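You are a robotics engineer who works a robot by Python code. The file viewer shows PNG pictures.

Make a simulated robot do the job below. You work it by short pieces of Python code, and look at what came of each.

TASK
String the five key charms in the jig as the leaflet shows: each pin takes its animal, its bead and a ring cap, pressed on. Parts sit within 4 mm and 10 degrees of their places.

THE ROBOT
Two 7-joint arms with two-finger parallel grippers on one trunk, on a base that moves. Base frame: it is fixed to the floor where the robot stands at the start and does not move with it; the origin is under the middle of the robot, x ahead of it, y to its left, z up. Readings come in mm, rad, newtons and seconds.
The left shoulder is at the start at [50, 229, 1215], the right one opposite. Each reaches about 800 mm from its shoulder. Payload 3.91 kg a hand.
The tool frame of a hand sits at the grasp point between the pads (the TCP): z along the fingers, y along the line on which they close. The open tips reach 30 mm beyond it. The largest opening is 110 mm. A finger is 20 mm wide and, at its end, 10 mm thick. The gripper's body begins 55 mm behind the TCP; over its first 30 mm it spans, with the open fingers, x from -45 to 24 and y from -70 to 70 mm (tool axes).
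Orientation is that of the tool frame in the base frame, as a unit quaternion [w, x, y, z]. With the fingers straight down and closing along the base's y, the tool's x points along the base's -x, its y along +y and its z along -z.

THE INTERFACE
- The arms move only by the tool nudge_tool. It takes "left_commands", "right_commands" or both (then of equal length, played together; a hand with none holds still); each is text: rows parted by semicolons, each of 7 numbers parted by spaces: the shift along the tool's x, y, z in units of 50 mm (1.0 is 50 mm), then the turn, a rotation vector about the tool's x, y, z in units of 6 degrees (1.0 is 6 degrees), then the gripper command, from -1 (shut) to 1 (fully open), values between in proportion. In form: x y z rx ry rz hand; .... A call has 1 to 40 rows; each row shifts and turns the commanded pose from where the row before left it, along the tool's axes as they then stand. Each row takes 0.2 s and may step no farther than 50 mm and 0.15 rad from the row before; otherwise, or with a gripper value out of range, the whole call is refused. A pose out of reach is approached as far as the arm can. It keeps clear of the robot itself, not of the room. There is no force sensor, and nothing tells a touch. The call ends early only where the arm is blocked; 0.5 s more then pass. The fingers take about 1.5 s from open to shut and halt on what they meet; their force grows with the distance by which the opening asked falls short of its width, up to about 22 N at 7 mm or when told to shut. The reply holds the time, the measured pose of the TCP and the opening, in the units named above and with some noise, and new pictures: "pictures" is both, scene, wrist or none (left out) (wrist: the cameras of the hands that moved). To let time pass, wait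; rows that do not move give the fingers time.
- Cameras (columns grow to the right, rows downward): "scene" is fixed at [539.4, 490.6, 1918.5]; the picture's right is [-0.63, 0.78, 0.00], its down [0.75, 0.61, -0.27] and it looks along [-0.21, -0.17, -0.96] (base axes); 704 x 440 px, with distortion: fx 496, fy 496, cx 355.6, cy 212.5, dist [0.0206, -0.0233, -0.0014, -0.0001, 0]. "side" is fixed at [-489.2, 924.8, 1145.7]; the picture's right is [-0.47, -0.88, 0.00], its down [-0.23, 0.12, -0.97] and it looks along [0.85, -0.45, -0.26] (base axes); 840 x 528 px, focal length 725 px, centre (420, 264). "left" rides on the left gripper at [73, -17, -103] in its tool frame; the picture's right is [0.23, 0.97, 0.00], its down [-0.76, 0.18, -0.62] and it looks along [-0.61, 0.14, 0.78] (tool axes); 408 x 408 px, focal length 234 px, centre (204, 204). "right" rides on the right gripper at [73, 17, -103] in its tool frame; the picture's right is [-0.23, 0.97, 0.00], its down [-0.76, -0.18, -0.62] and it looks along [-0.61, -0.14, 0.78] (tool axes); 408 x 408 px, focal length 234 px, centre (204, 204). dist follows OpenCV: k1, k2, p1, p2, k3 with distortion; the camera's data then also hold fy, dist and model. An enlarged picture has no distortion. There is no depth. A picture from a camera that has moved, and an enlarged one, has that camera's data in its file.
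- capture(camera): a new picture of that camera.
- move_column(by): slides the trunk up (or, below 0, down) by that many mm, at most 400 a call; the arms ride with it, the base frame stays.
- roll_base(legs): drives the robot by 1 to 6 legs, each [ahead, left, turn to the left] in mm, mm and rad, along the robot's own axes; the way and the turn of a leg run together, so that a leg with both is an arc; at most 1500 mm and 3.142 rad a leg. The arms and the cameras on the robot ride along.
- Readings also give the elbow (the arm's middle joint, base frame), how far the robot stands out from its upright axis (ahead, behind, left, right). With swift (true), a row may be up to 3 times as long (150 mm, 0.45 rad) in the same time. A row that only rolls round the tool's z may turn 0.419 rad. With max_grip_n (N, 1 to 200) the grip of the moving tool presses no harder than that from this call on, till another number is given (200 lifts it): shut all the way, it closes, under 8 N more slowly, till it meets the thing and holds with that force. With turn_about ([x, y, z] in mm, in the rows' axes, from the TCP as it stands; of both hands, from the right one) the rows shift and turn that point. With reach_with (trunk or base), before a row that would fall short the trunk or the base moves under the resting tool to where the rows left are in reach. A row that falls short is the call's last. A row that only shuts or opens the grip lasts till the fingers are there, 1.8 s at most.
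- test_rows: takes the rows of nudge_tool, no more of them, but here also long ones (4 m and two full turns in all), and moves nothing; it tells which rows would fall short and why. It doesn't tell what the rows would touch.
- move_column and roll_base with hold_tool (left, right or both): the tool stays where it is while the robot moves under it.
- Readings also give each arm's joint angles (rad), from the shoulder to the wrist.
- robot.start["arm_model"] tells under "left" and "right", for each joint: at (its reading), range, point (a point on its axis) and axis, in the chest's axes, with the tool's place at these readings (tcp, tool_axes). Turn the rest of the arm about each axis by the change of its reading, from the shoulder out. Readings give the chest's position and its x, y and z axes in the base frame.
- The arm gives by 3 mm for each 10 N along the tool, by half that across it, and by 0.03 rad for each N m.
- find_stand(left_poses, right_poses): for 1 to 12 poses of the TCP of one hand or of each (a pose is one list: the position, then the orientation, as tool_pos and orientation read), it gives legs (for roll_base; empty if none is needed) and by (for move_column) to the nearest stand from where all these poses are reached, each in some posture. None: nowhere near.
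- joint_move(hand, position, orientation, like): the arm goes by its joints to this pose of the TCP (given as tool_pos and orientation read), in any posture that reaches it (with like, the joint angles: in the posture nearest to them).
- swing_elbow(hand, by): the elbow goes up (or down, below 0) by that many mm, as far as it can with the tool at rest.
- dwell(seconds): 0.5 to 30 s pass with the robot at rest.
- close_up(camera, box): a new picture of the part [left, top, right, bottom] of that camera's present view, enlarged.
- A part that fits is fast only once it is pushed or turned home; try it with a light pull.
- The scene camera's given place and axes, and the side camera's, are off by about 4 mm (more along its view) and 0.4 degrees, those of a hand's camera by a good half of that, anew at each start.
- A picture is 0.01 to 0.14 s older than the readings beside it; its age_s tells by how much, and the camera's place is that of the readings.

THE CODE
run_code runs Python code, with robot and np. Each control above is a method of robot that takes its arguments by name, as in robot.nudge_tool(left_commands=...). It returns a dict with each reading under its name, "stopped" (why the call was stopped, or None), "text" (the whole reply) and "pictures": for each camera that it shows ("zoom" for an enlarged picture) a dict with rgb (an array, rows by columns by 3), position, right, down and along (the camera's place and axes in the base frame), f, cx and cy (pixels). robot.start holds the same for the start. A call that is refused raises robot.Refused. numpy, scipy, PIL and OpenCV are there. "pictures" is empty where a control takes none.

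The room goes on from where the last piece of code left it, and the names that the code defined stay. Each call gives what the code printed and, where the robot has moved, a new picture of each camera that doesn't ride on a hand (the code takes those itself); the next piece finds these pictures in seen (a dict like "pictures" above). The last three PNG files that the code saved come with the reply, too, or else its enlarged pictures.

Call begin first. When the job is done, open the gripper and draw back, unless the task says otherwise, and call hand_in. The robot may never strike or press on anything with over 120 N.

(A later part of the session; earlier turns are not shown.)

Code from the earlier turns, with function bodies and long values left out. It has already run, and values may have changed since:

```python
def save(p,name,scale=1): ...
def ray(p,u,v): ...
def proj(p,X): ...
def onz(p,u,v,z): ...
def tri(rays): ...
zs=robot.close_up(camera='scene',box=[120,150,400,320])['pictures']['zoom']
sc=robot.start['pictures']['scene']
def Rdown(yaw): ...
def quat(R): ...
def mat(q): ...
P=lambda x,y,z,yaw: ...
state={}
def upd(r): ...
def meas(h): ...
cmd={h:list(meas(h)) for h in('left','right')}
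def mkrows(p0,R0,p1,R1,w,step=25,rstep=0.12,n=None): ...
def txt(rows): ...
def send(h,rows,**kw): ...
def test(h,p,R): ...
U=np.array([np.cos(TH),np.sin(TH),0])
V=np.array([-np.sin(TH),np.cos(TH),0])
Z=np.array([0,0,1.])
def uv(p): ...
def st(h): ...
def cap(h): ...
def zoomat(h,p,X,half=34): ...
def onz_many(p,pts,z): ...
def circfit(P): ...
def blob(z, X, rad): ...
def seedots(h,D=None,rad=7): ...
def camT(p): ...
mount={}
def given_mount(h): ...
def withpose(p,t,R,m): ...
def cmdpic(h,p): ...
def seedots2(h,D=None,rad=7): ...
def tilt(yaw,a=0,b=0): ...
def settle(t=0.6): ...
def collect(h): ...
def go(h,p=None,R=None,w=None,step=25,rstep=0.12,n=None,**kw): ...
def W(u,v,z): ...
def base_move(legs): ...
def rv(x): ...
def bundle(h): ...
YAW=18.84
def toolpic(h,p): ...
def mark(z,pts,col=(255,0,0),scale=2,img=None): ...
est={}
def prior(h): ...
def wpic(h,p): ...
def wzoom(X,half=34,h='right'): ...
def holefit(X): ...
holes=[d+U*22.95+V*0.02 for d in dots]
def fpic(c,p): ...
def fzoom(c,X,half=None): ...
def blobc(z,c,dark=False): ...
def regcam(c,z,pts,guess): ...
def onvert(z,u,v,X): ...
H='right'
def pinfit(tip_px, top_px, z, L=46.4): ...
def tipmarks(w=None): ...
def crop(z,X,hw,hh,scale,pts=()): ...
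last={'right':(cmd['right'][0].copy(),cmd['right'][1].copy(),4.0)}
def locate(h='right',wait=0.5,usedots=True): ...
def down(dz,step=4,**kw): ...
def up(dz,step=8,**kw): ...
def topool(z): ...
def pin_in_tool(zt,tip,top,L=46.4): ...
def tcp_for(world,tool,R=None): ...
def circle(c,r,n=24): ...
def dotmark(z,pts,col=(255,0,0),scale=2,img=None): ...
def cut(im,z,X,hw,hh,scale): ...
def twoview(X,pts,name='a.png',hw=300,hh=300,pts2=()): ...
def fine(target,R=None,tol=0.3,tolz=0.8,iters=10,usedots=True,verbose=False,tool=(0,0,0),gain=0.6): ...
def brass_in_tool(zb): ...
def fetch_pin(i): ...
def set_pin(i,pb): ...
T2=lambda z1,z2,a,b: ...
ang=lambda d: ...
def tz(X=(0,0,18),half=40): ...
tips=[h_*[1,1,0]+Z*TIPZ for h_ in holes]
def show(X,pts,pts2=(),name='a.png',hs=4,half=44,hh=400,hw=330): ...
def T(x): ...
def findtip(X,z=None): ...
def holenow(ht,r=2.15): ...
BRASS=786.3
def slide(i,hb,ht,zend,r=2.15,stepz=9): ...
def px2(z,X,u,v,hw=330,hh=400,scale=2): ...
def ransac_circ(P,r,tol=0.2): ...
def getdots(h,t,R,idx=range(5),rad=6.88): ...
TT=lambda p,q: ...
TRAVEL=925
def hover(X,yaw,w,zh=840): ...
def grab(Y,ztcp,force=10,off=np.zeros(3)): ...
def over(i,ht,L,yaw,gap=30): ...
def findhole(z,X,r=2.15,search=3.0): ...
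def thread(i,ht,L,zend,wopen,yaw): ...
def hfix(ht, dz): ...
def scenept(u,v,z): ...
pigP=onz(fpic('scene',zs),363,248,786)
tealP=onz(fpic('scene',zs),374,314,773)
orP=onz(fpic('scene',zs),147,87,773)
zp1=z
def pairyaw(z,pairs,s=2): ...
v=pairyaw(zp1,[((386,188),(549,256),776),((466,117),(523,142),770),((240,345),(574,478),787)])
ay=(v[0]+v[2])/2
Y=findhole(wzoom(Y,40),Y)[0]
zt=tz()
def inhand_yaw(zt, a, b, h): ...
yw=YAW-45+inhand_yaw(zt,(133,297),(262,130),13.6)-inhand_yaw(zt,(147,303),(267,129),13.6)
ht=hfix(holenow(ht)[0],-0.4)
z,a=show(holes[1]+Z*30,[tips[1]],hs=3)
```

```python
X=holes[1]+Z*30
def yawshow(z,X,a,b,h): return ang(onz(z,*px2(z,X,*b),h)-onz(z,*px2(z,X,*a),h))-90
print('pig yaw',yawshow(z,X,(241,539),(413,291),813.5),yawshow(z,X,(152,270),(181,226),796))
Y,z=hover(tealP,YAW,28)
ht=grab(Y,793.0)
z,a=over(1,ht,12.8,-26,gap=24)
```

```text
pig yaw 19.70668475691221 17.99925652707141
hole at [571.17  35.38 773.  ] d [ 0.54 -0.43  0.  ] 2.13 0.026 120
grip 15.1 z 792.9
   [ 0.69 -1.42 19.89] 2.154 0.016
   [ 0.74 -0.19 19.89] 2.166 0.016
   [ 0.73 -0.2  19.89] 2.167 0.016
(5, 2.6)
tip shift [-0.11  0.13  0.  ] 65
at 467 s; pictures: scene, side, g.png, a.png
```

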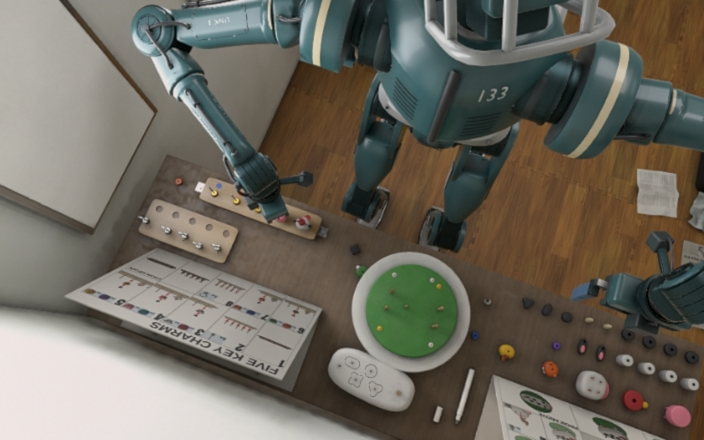

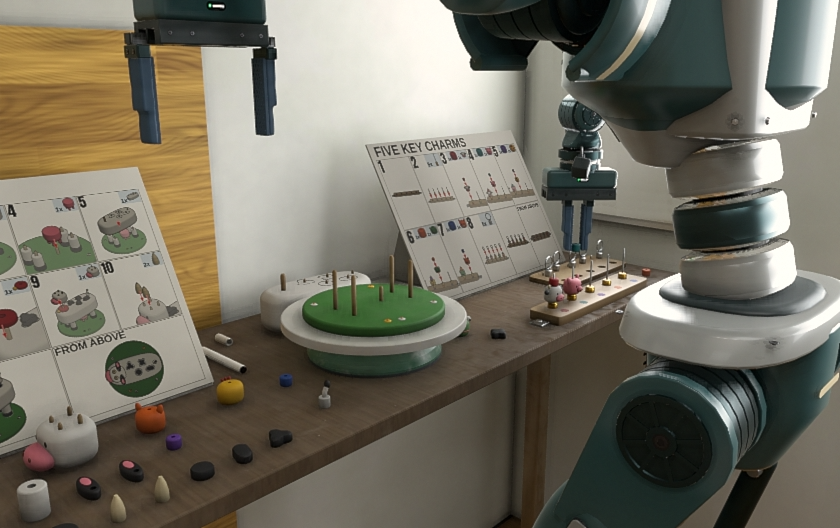

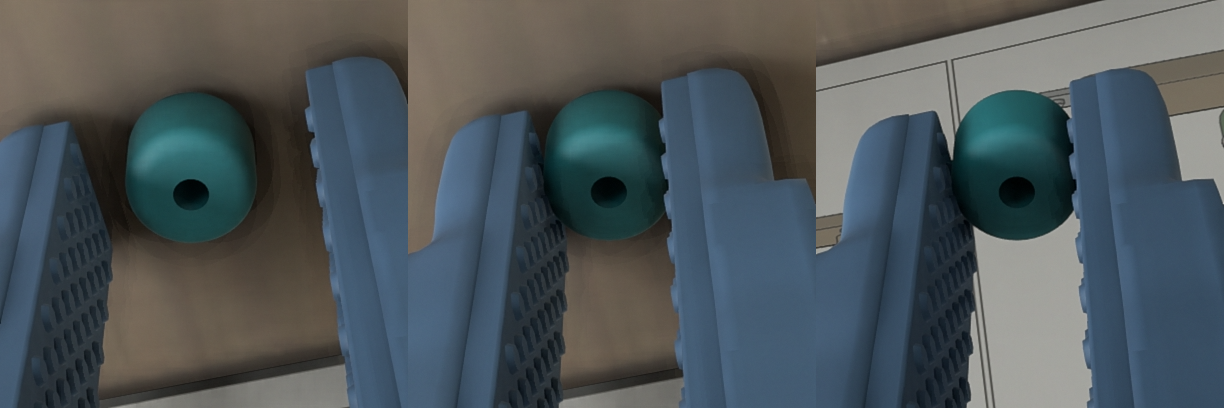

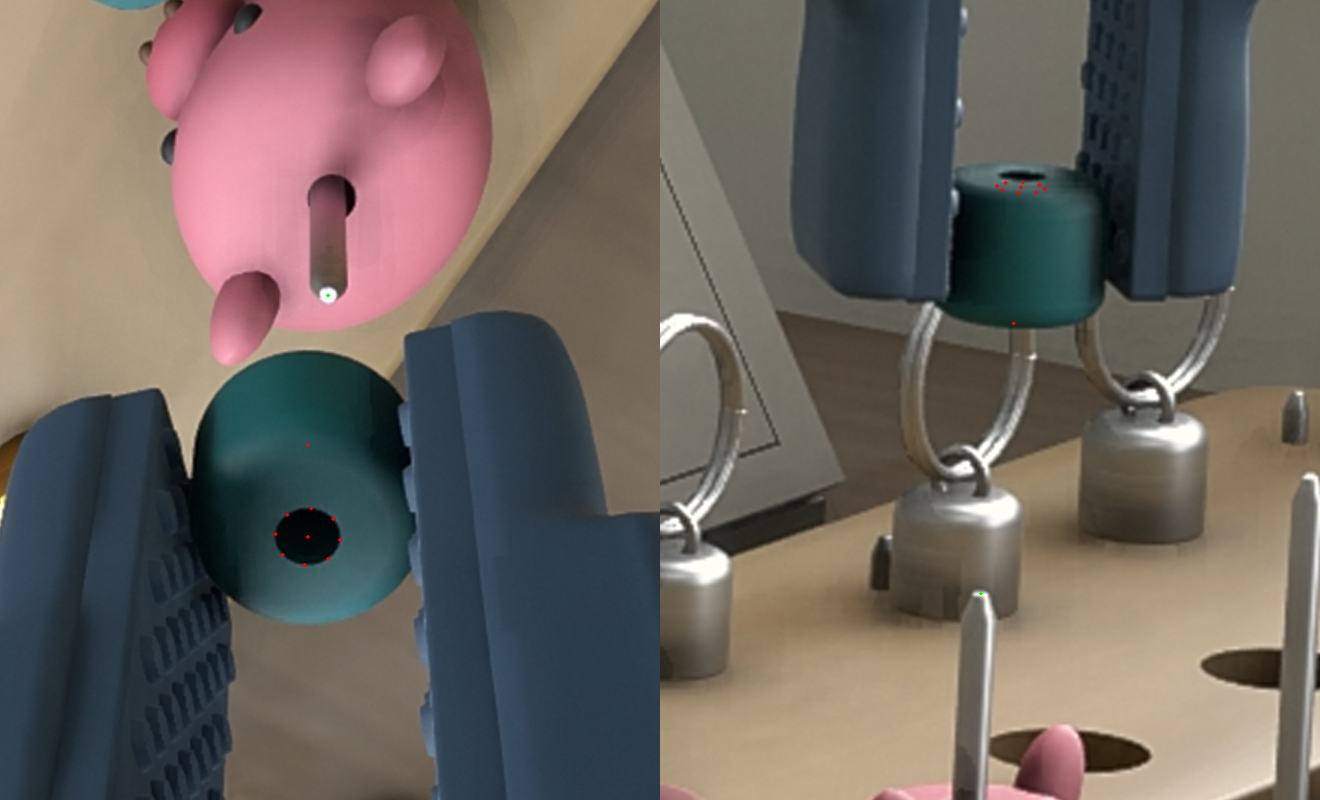

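```python
ht=hfix(holenow(ht)[0],-1.35)
print(thread(1,ht,12.8,818.5,25,-26))
z,a=show(holes[1]+Z*35,[tips[1]],hs=3)
zf=fpic('scene',robot.close_up(camera='scene',box=[450,280,620,400])['pictures']['zoom'])
chickP=onz(zf,382/1.5,395/1.5,786); foxP=onz(zf,625/1.5,493/1.5,786); purP=onz(zf,650/1.5,363/1.5,773); bluP=onz(zf,200/1.5,307/1.5,773)
print(uv(chickP),uv(foxP),uv(purP),uv(bluP), 'bottle',uv(onz(zf,268/1.5,110/1.5,790)),'leaf2 corner',uv(onz(zf,299/1.5,524/1.5,762)),uv(onz(zf,660/1.5,660/1.5,762)))
```

```text
fine [[-0.18, 0.19, -1.05], [-0.05, 0.15, 0.1]]
dots 4
   [ 0.1  -0.41 -2.5 ] [ 0. -0.  0.] (np.float64(2.12), np.float64(0.016))
   [-0.48 -0.34 -6.65] [ 0.   -0.01  0.  ] (np.float64(2.12), np.float64(0.018))
   [ -0.25  -0.35 819.85] [0.02 0.01] (np.float64(2.13), np.float64(0.014))
   [ -0.14  -0.47 818.54] [0.02 0.01] (np.float64(2.13), np.float64(0.017))
True
[549.76 600.75 786.  ] [552.24 700.57 786.  ] [498.54 702.32 773.  ] [540.95 525.78 773.  ] bottle [458.27 525.8  790.  ] leaf2 corner [607.06 589.64 762.  ] [606.45 737.94 762.  ]
at 482 s; pictures: scene, side, a.png
```

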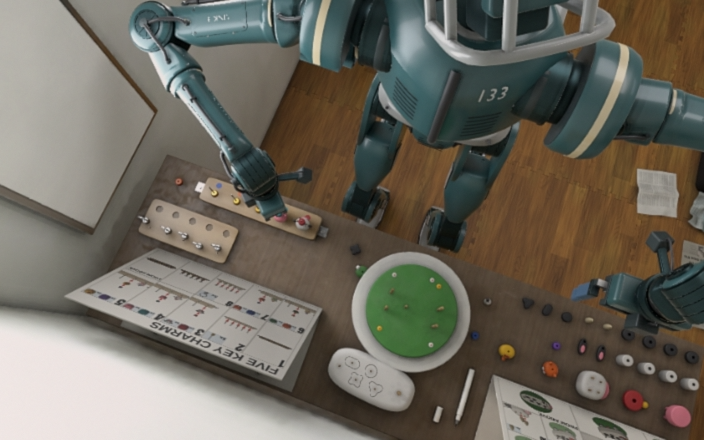

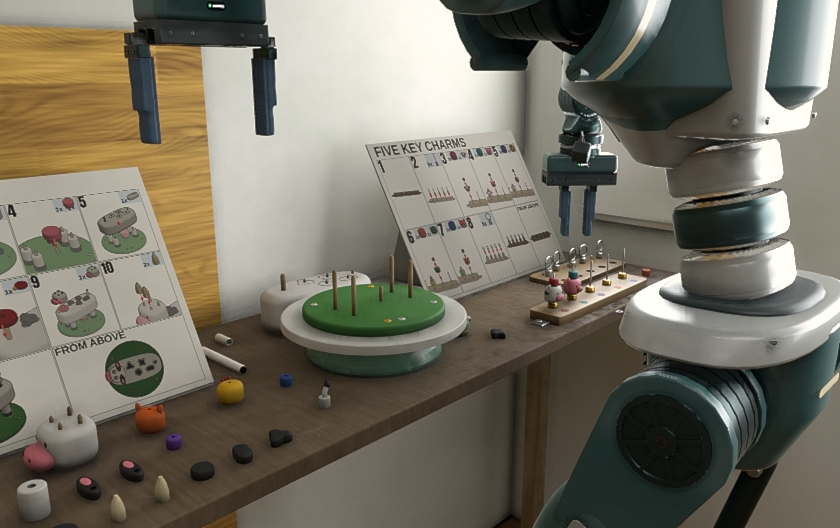

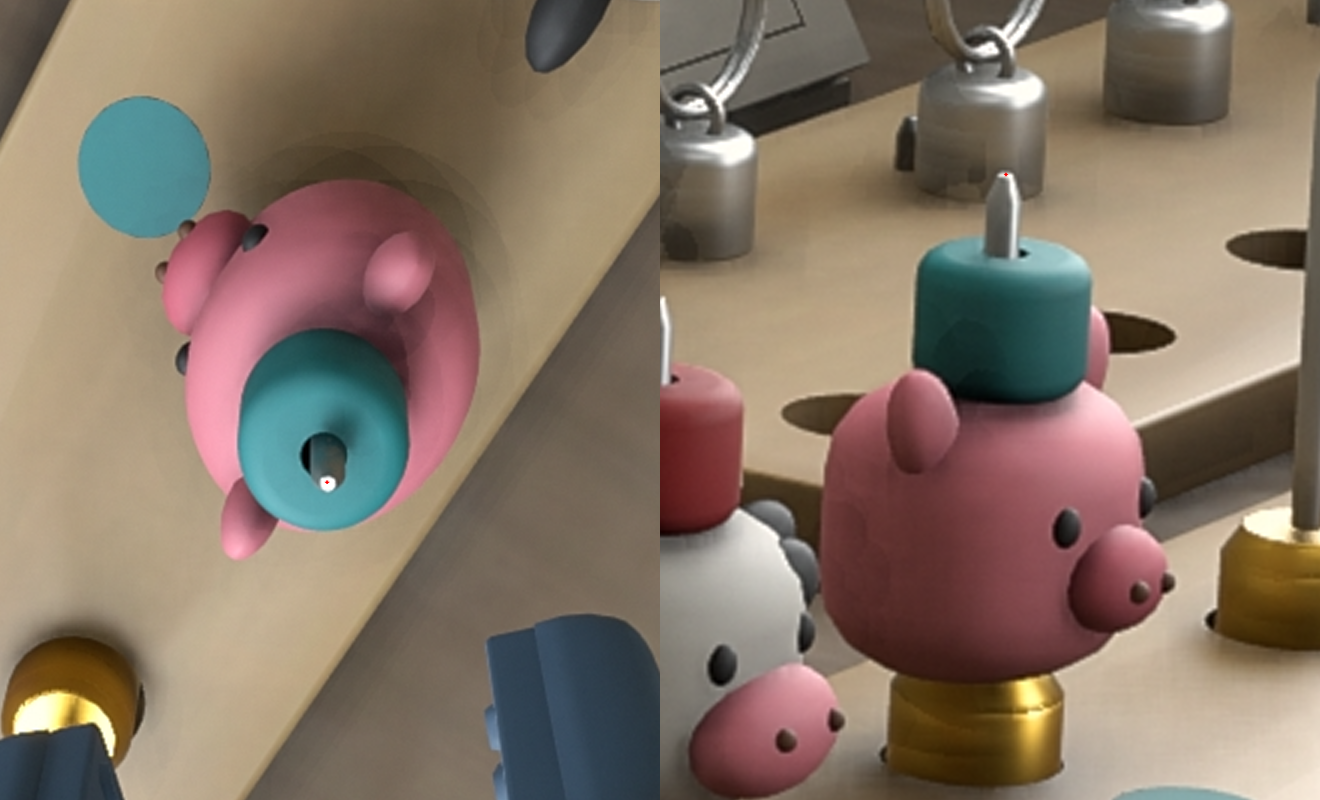

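```python
go(H,W(470,-110,960),YAW,w=44); locate(usedots=False)
H='left'; settle(); cmd['left']=list(meas('left')); last['left']=(cmd['left'][0].copy(),cmd['left'][1].copy(),0.5)
print(uv(cmd['left'][0]))
for p,y in [(W(550,601,800),33),(W(552,701,800),-20),(W(540,195,800),19),(W(520,150,800),19),(W(425,275,795),59),(W(540,195,800),-140)]:
    print(uv(p),y,test('left',p,y)[:300])
go(H,chickP*[1,1,0]+Z*1000,33,w=50); Y,z=hover(chickP,33,50,zh=850); st(H); save(dotmark(z,[Y]),'a.png'); zk=z
save(cap(H),'b.png',1.5)
```

```text
[ 454.59  660.44 1114.3 ]
[550. 601. 800.] 33 left hand would fall short: row 7, 8 (row 7: joint 1, 2 at its end (1 is at the shoulder); short by 4.0 mm and 0.0 rad; another posture of the arm reaches the last pose; with reach_with the robot looks for a place from which the rows are in reach)
[552. 701. 800.] -20 left hand would fall short: row 8 (row 8: joint 1 at its end (1 is at the shoulder); short by 38.0 mm and 0.07 rad; another posture of the arm reaches the last pose; with reach_with the robot looks for a place from which the rows are in reach)
[540. 195. 800.] 19 left hand would fall short: row 7, 8, 9, 10, 11, 12, 13 (row 7: joint 1, 2 at its end (1 is at the shoulder); short by 24.0 mm and 0.0 rad; another posture of the arm reaches the last pose; with reach_with the robot looks for a place from which the rows are in reach)
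[520. 150. 800.] 19 left hand would fall short: row 7, 8, 9, 10, 11, 12, 13, 14 (row 7: joint 1, 2 at its end (1 is at the shoulder); short by 18.0 mm and 0.0 rad; another posture of the arm reaches the last pose; with reach_with the robot looks for a place from which the rows are in reach)
[425. 275. 795.] 59 left hand would fall short: row 7, 8, 9, 10, 11, 12 (row 7: joint 1, 2 at its end (1 is at the shoulder); short by 6.0 mm and 0.0 rad; another posture of the arm reaches the last pose; with reach_with the robot looks for a place from which the rows are in reach)
[540. 195. 800.] -140 left hand would fall short: row 11, 12, 13, 14, 15, 16, 17, 18, 19, 20 (row 11: joint 1, 2 at its end (1 is at the shoulder); short by 30.0 mm and 0.14 rad; another posture of the arm reaches the last pose; with reach_with the robot looks for a place from which the rows are in reach)
hole at [548.73 602.34 786.  ] d [-1.03  1.58  0.  ] 2.14 1.0 5
left pos [328.1 746.1 850.7] err [1.27 0.23 0.7 ] rot err deg [ 0.14 -0.08 -0.12] w 49.7 elbow uv [ 433.43  685.17 1304.6 ] q [-1.166, 2.548, 0.248, 1.777, 1.894, -0.48, 0.998] chest [31.5, 317.6, 1218.8]
at 492 s; pictures: scene, side, a.png, b.png
```

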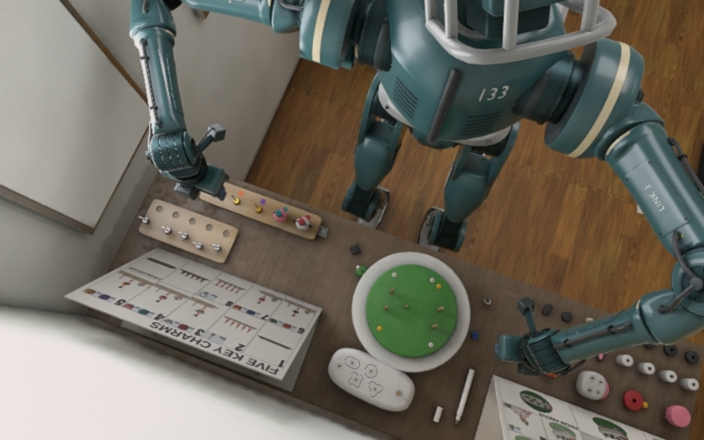

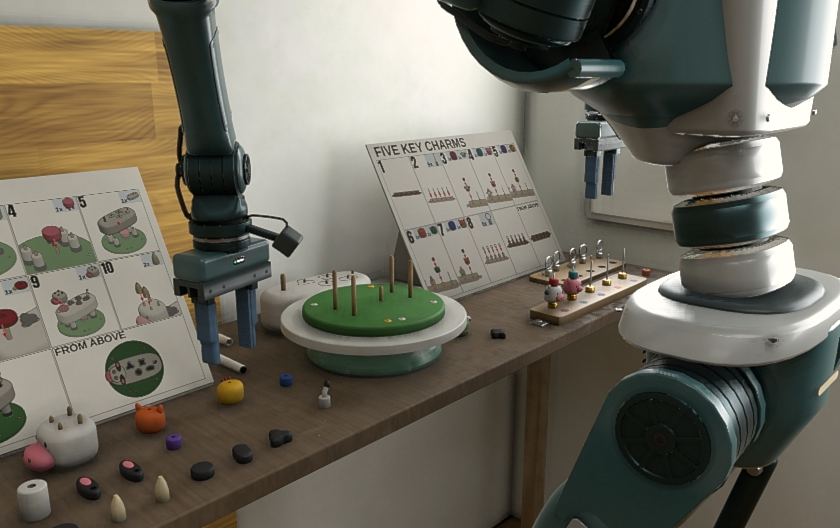

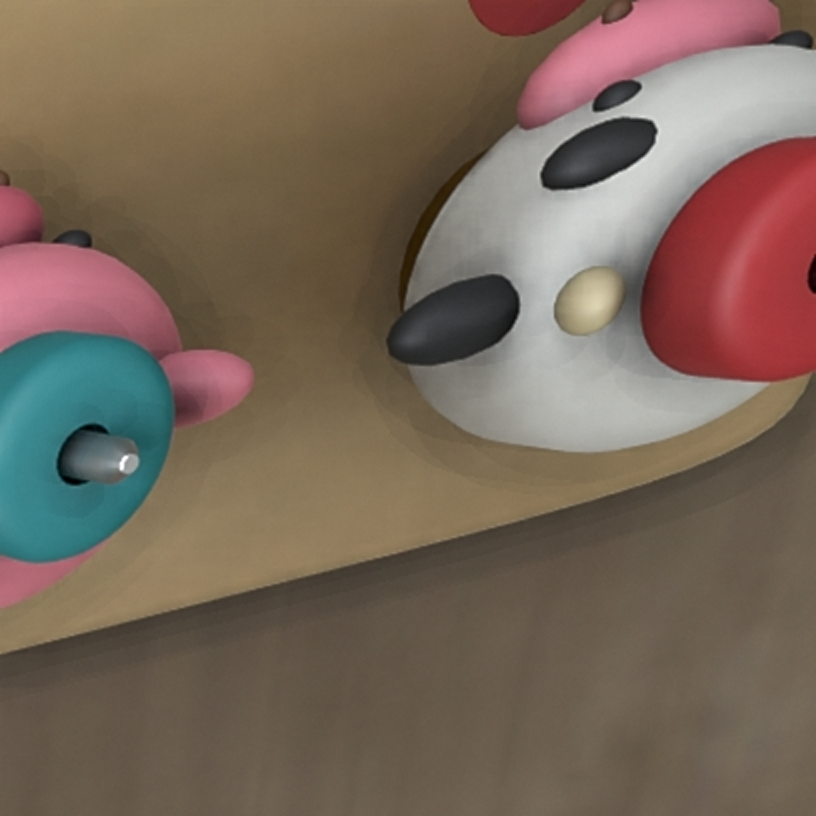

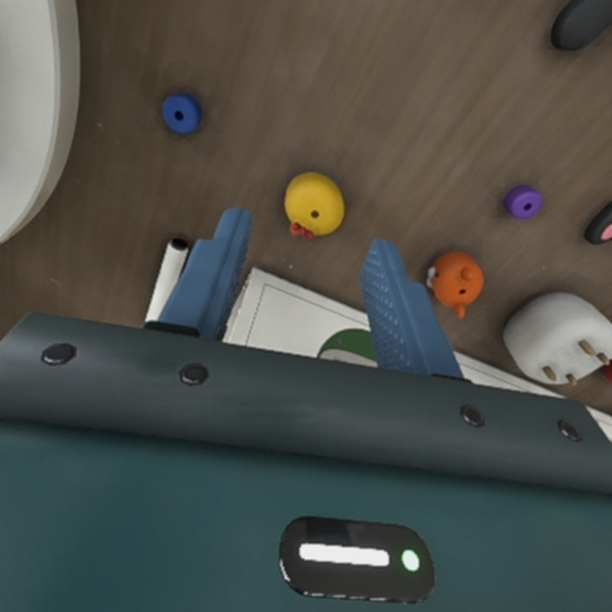

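```python
_locate=locate
def locate(h=None,wait=0.5,usedots=True): return _locate(h or H,wait,usedots and (h or H)=='right')
def wzoom(X,half=34,h=None):
    h=h or H; p=wpic(h,cap(h)); return wpic(h,zoomat(h,p,np.array(X,float),half))
locate()
go(H,W(520,610,1000)); go(H,W(450,640,1120),YAW); locate(); st(H)
pp=W(450,600,1100)
r=upd(robot.joint_move(hand='left',position=pp.tolist(),orientation=quat(Rdown(YAW)),like=[1.9,0.9,-1.8,2.1,1.5,-1.4,1.0])); print(r['text'])
settle(); cmd['left']=list(meas('left')); last['left']=(cmd['left'][0].copy(),cmd['left'][1].copy(),0.5)
for p,y in [(W(550,601,800),33),(W(552,701,800),-20),(W(540,195,800),19),(W(520,150,800),19),(W(425,275,795),59),(W(540,195,800),-140)]:
    print(uv(p),y,test('left',p,y)[:300])
```

```text
left pos [ 218.6  751.6 1120.2] err [-0.64 -1.13  0.66] rot err deg [-0.09  0.02 -0.05] w 49.7 elbow uv [ 196.09  797.56 1354.5 ] q [0.075, 2.025, 0.033, 2.222, 2.002, -1.386, 0.609] chest [32.3, 317.1, 1219.6]
time: 500.3
left_tool_pos: [233.4, 713.8, 1100.1]
left_orientation: [-0.001, -0.165, 0.986, 0.0]
left_gripper_width: 49.7
left_joint angles: [1.634, 1.421, -1.415, 2.306, 1.726, -1.724, 0.909]
left_elbow: [-24.6, 857.2, 1243.3]
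right_tool_pos: [479.4, 48.8, 960.2]
right_orientation: [-0.001, -0.161, 0.987, 0.002]
right_gripper_width: 44.2
right_joint angles: [0.572, 1.492, -0.817, 2.065, 1.4, -1.388, 0.555]
right_elbow: [280.1, -168.3, 1210.2]
trunk travel left (down, up): [-438.0, 65.0]
robot x, y, heading: [31.4, 315.4, 0.316]
stands out: [389.0, 295.0, 596.0, 600.0]
chest position: [31.6, 316.2, 1234.3]
chest axes: [[0.9493, 0.3143, 0.0], [-0.3143, 0.9493, 0.0], [0.0, 0.0, 1.0]]
[550. 601. 800.] 33 every row is in reach
[552. 701. 800.] -20 every row is in reach
[540. 195. 800.] 19 every row is in reach
[520. 150. 800.] 19 every row is in reach
[425. 275. 795.] 59 every row is in reach
[540. 195. 800.] -140 every row is in reach
at 501 s; pictures: scene, side
```

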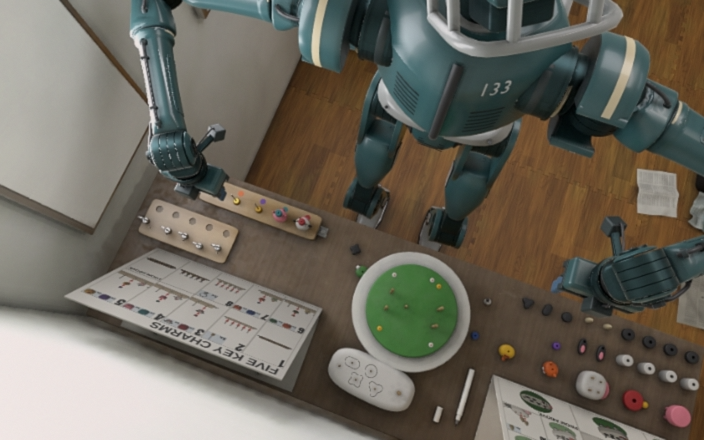

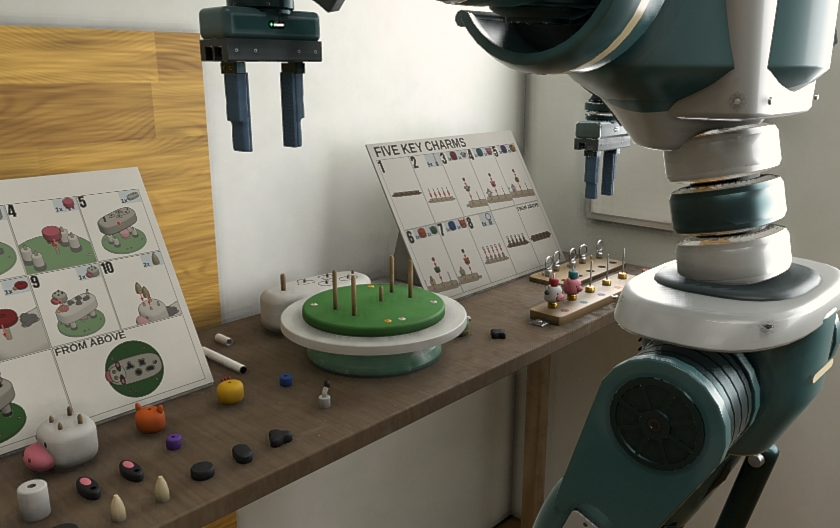

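```python
go(H,chickP*[1,1,0]+Z*1000,33,w=46); Y,z=hover(chickP,33,46,zh=850); st(H); save(dotmark(z,[Y]),'a.png'); zk=z
a=fzoom('side',chickP); save(cut(dotmark(a,[Y],scale=2),a,Y-Z*10,300,300,2),'b.png')
print(uv(onz(zf,372/1.5,420/1.5,788)),ang(onz(zf,355/1.5,437/1.5,771)-chickP), ang(onz(zf,372/1.5,420/1.5,788)-chickP))
```

```text
hole at [547.76 605.03 786.  ] d [-2.    4.28  0.  ] 2.15 0.023 100
left pos [325.3 742.8 850.1] err [ 0.58 -0.58  0.16] rot err deg [-0.09 -0.13  0.22] w 45.9 elbow uv [ 341.15  778.7  1156.7 ] q [1.182, 1.079, -1.658, 1.789, 1.285, -1.192, 1.031] chest [30.3, 317.2, 1216.9]
[560.58 599.08 788.  ] 13.567015652699153 9.986928555368355
at 506 s; pictures: scene, side, a.png, b.png
```

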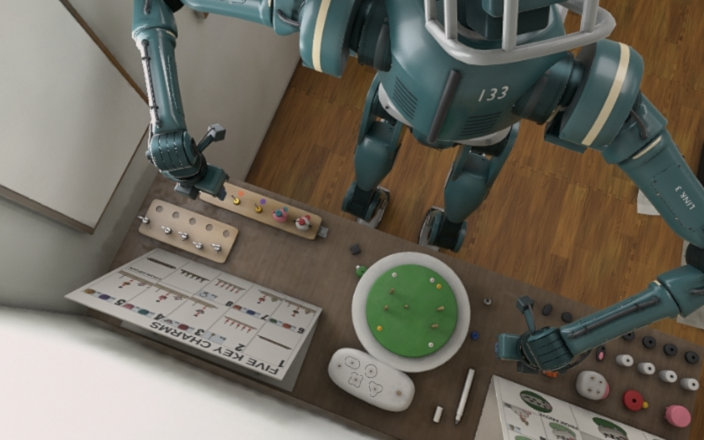

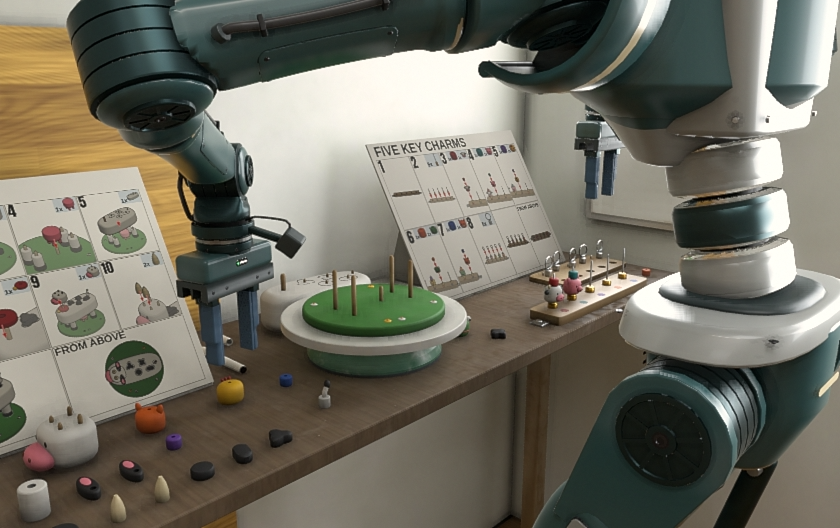

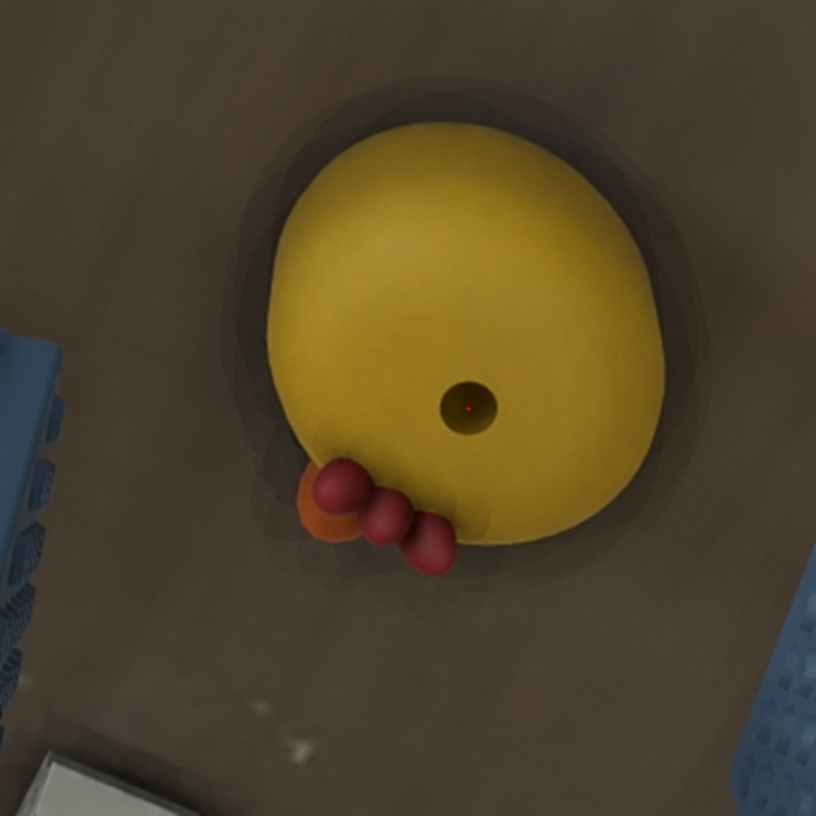

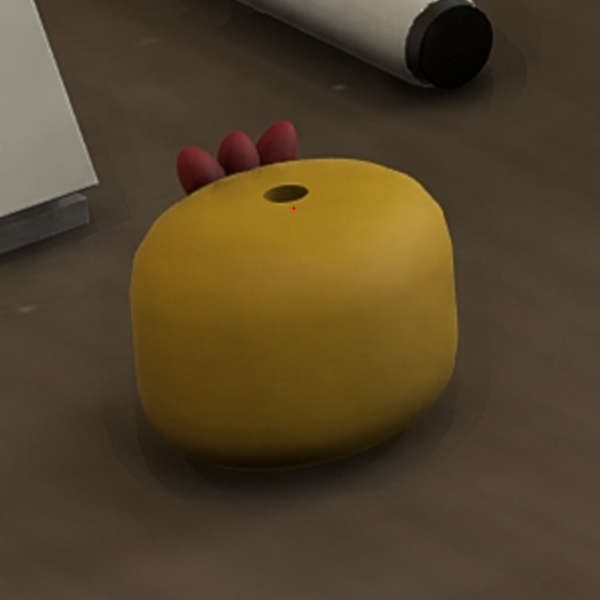

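```python
data=[]
for yw in(33,75,-10,-55,-100,12):
    go(H,Y*[1,1,0]+Z*855,yw); locate(); z=wzoom(Y,40); X,rad,s,_=findhole(z,Y,search=5); data.append((X,est[H][1].copy())); print(yw,uv(X),round(rad,3),round(s,3),state['left_joint angles'][6])
A=np.vstack([np.c_[np.eye(2),R[:2,:2]] for X,R in data]); bb=np.concatenate([X[:2] for X,R in data])
sol=np.linalg.lstsq(A,bb,rcond=None)[0]; print(sol,(A@sol-bb))
mount['left']=(mount['left'][0]-np.r_[sol[2:],0],mount['left'][1]); chickP=np.r_[sol[:2],786]; print(uv(chickP),mount['left'][0])
z=wzoom(chickP,40); ww=state['left_gripper_width']
q=toolpic(H,zoomat(H,toolpic(H,cap(H)),np.array([0,0,22.]),60)); save(dotmark(q,[(x,s*(ww/2+1),28.6) for x in(-9.5,9.5) for s in(-1,1)]),'a.png')
```

```text
33 [547.9  605.04 786.  ] 2.145 0.027 1.011
75 [548.74 603.24 786.  ] 2.141 0.021 1.74
-10 [550.2 606.3 786. ] 2.154 0.022 0.271
-55 [550.74 606.75 786.  ] 2.141 0.022 -0.511
-100 [552.54 605.78 786.  ] 2.13 0.026 -1.293
12 [547.91 606.13 786.  ] 2.138 0.025 0.653
[326.37 749.63   2.11   1.12] [ 0.3   0.1  -0.33 -0.02 -0.97 -0.16  0.26  0.15  0.01 -0.    0.72 -0.06]
[550.54 604.46 786.  ] [  70.49  -18.42 -103.5 ]
at 522 s; pictures: scene, side, a.png
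```

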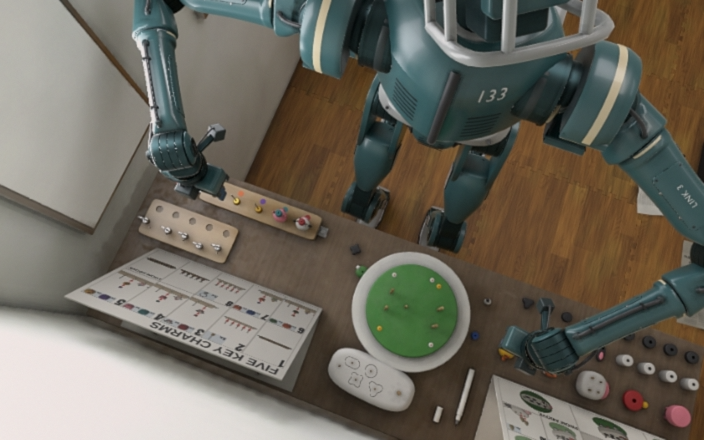

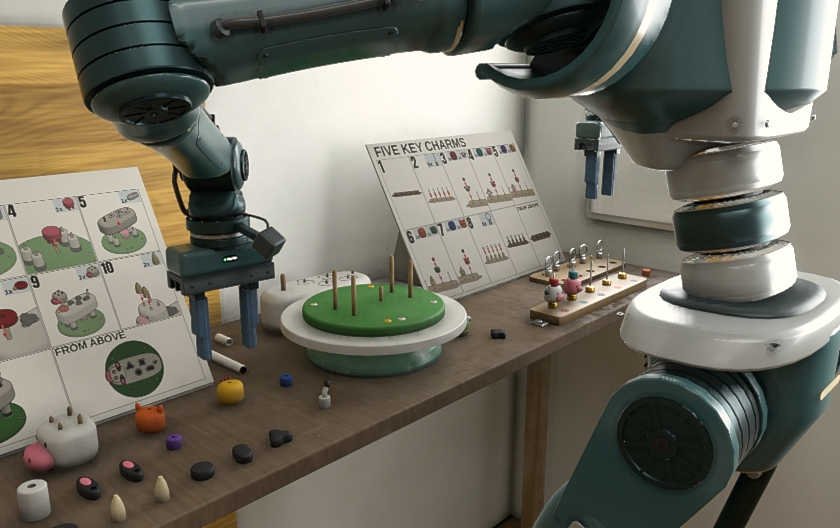

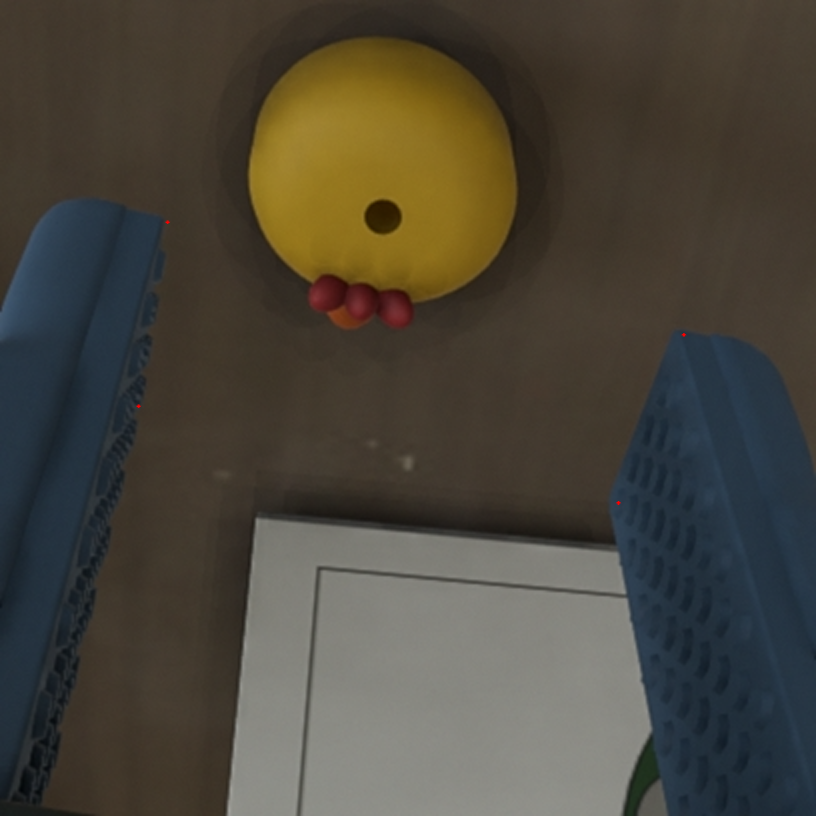

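```python
def put(P,yaws,zg,wopen,zc=965):
    P=np.array(P,float)
    up(zc-cmd[H][0][2],step=15)
    p0=cmd[H][0].copy()
    for k,y in enumerate(yaws):
        q=p0+(P*[1,1,0]+Z*zc-p0)*(k+1)/len(yaws); t=test(H,q,y); assert 'every row' in t,t
        go(H,q,y)
    locate(); t=test(H,P*[1,1,0]+Z*zg,yaws[-1]); assert 'every row' in t,t
    go(H,P*[1,1,0]+Z*(zg+45),yaws[-1],step=12); locate(); go(H,P*[1,1,0]+Z*(zg+8),step=6); locate()
    go(H,P*[1,1,0]+Z*(zg+2.5),step=2); locate(); go(H,P*[1,1,0]+Z*(zg+0.3),step=1); locate(); print('put at',uv(est[H][0]),'for',zg)
    go(H,w=wopen); settle(0.8); up(25,step=4); locate(); z=wzoom(P,40); up(zc-cmd[H][0][2],step=15); locate(); return z
ht=grab(chickP,798.0); zg=ht[2]+786
S1=W(530,150,786); S2=W(565,203,773)
z=put(S1,[-45,-103,-161],zg,44); save(dotmark(z,[S1]),'a.png'); st(H)
```

```text
grip 44.2 z 798.1
   [-0.84 -0.66 12.13] 2.162 0.018
   [-0.85 -0.58 12.13] 2.165 0.018
   [-0.84 -0.58 12.13] 2.155 0.016
put at [530.76 149.77 798.68] for 798.1314610037341
left pos [453.5 313.2 963.8] err [-0.22  0.29  0.64] rot err deg [ 0.11 -0.3   0.17] w 44.4 elbow uv [ 483.15  448.   1181.4 ] q [1.45, -0.162, -1.641, 1.307, 1.464, -1.494, -1.648] chest [31.9, 316.0, 1216.5]
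at 557 s; pictures: scene, side, g.png, a.png
```

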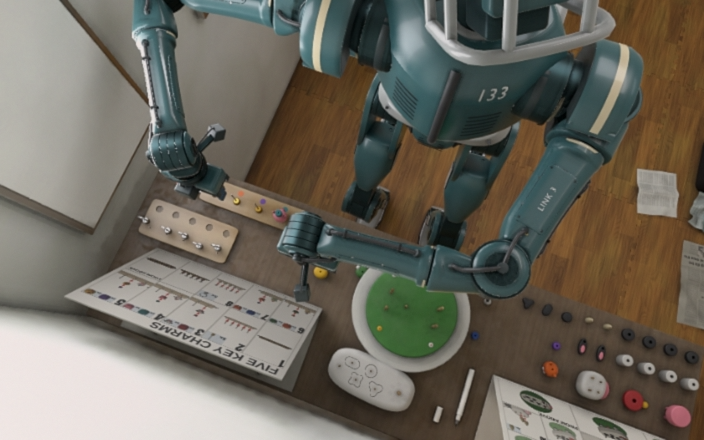

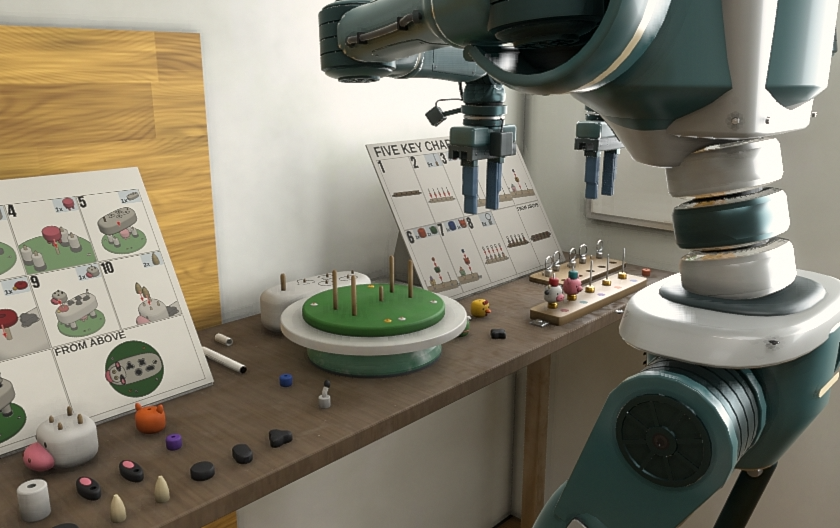

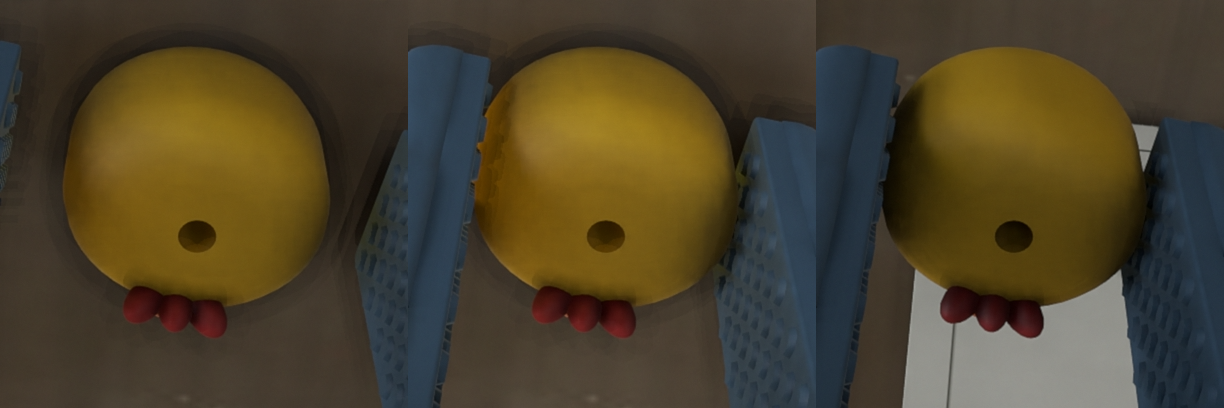

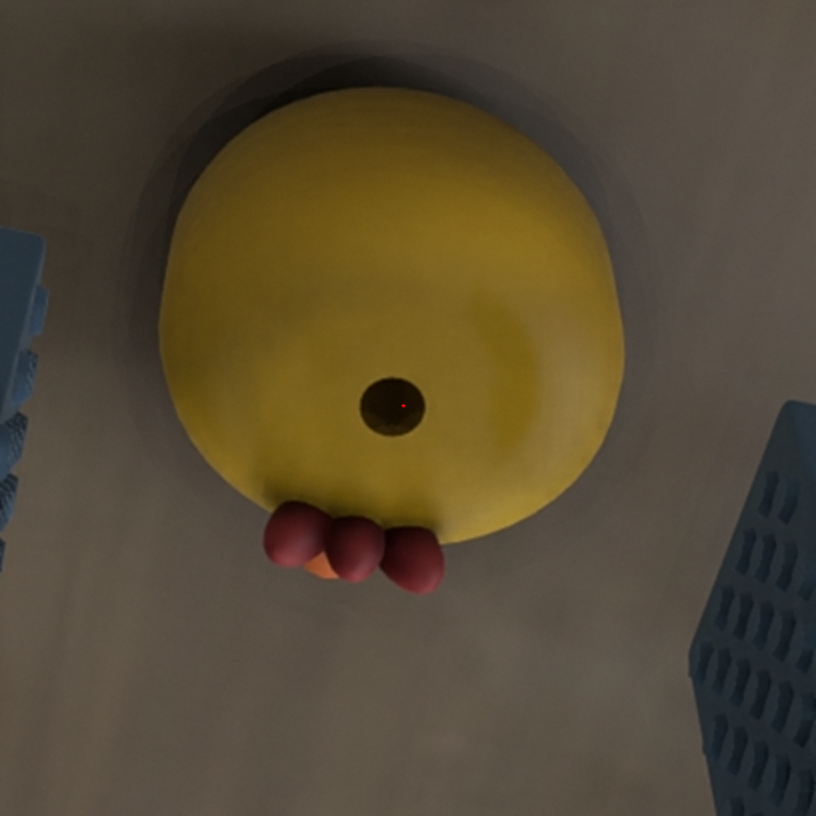

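```python
def grab(Y,ztcp,force=10,off=np.zeros(3)):
    go(H,(Y+off)*[1,1,0]+Z*(ztcp+14),step=5); locate(usedots=False)
    Y2=findhole(wzoom(Y,40),Y,r=2.15,search=2.4)[0]
    go(H,(Y2+off)*[1,1,0]+Z*(ztcp+3),step=3); locate(usedots=False)
    go(H,(Y2+off)*[1,1,0]+Z*ztcp,step=2); locate(usedots=False); zg=est[H][0][2]
    h0=est[H][1].T@(Y2-est[H][0])
    z1=tz(); go(H,w=0,max_grip_n=force); settle(1); z2=tz(); print('grip',state[H+'_gripper_width'],'z',round(zg,1))
    up(9,step=3); up(TRAVEL-cmd[H][0][2],step=12); locate(usedots=False); z3=tz()
    for q in(z1,z2,z3): f=findhole(q,h0*[1,0,1],r=2.15); print('  ',f[0],round(f[1],3),round(f[2],3))
    save(np.hstack([z1['rgb'],z2['rgb'],z3['rgb']]),'g.png')
    assert state[H+'_gripper_width']>8
    return f[0]
go(H,W(520,350,965),-100); go(H,W(500,600,965),-30,w=28)
Y,z=hover(purP+V*3.7+U*0.7,YAW,28)
ht=grab(Y,793.0); zg=ht[2]+773
z=put(S2,[-46],zg,26); save(z,'a.png')
go(H,W(480,600,1050),YAW); locate()
```

```text
hole at [499.66 706.54 773.  ] d [0.43 0.53 0.  ] 2.13 0.018 92
grip 15.2 z 792.9
   [ 0.25 -1.2  19.87] 2.152 0.02
   [ 1.04 -0.64 19.87] 2.157 0.015
   [ 1.04 -0.64 19.87] 2.157 0.014
put at [565.26 203.05 793.17] for 792.8716393013441
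at 604 s; pictures: scene, side, g.png, a.png
```

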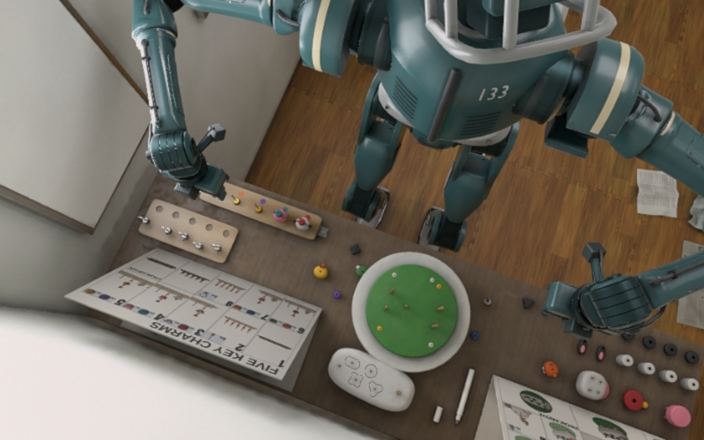

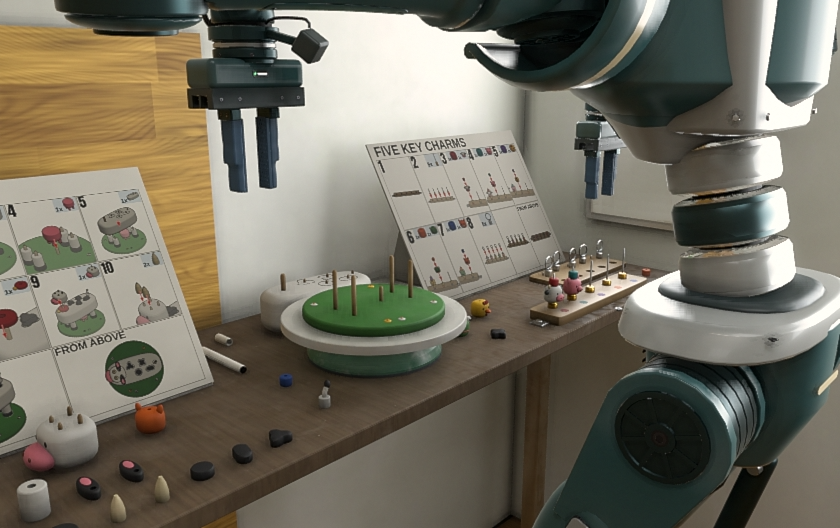

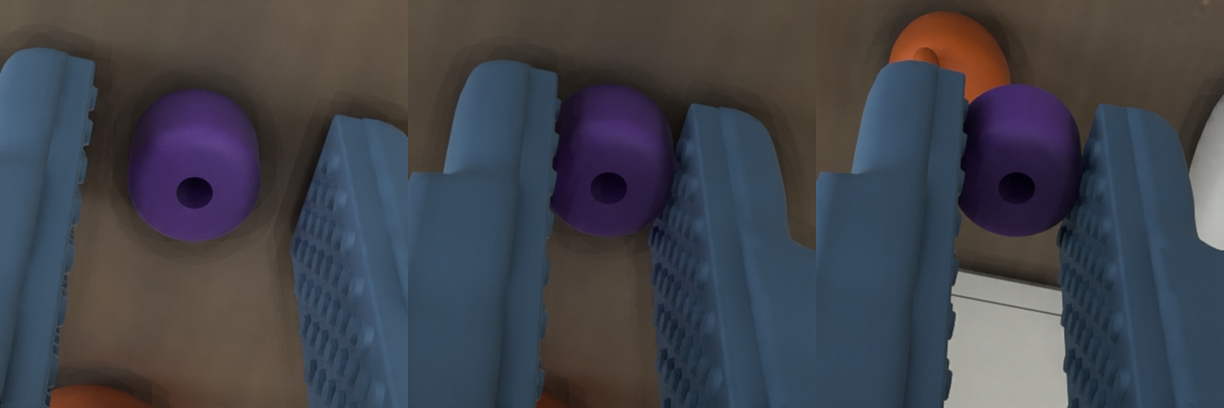

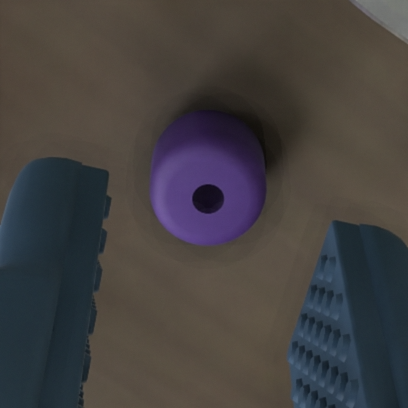

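```python
H='right'; locate()
Y,z=hover(S1,YAW-45,44,zh=845); save(dotmark(z,[Y]),'a.png'); zk=z
```

```text
hole at [530.82 149.13 786.  ] d [ 0.82 -0.87  0.  ] 2.11 0.022 222
at 612 s; pictures: scene, side, a.png
```

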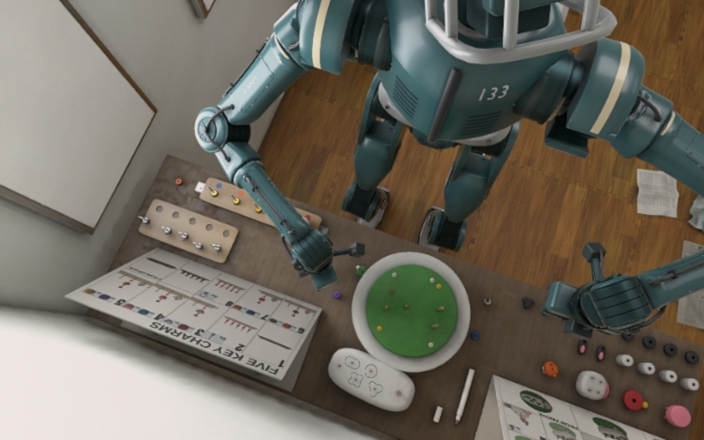

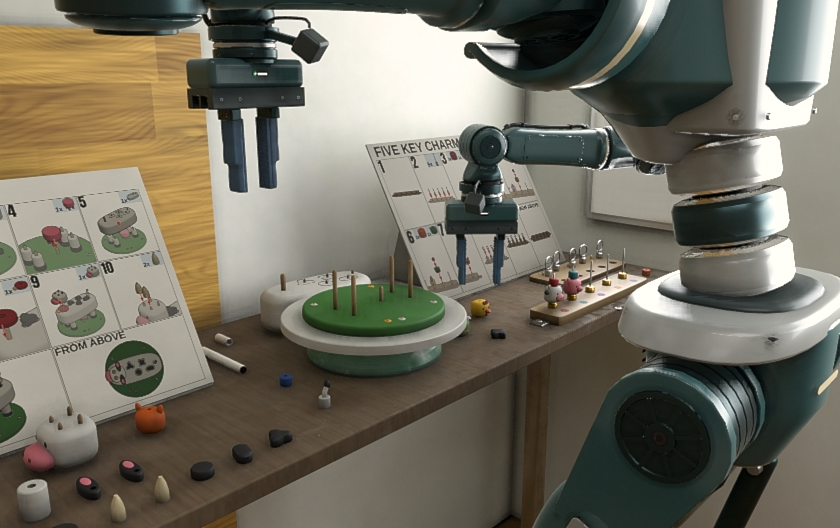

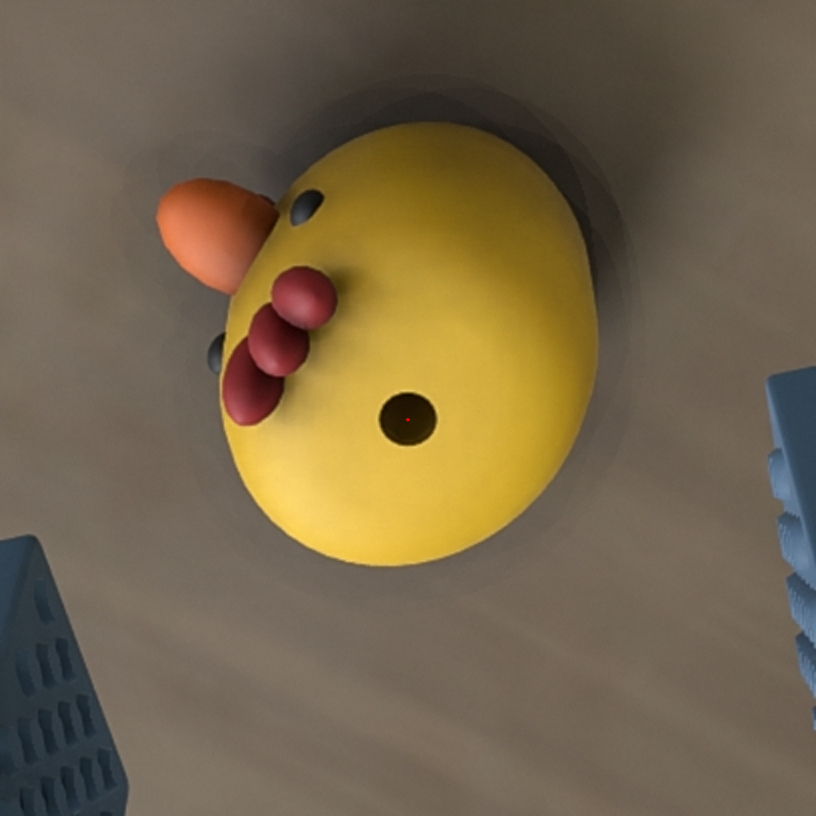

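```python
v=pairyaw(zk,[((251,382),(305,297),786),((219,357),(307,207),776)])
ht=grab(Y,799.5)
z,a=over(2,ht,26,YAW-45,gap=36)
```

```text
yaws [17.8 19.2]
grip 28.5 z 800.0
   [ 1.24  0.18 14.03] 2.136 0.014
   [ 1.11  0.04 14.03] 2.148 0.015
   [ 1.1   0.04 14.03] 2.14 0.017
(4, 7.6)
tip shift [-0.62 -0.02  0.  ] 69
at 629 s; pictures: scene, side, g.png, a.png
```

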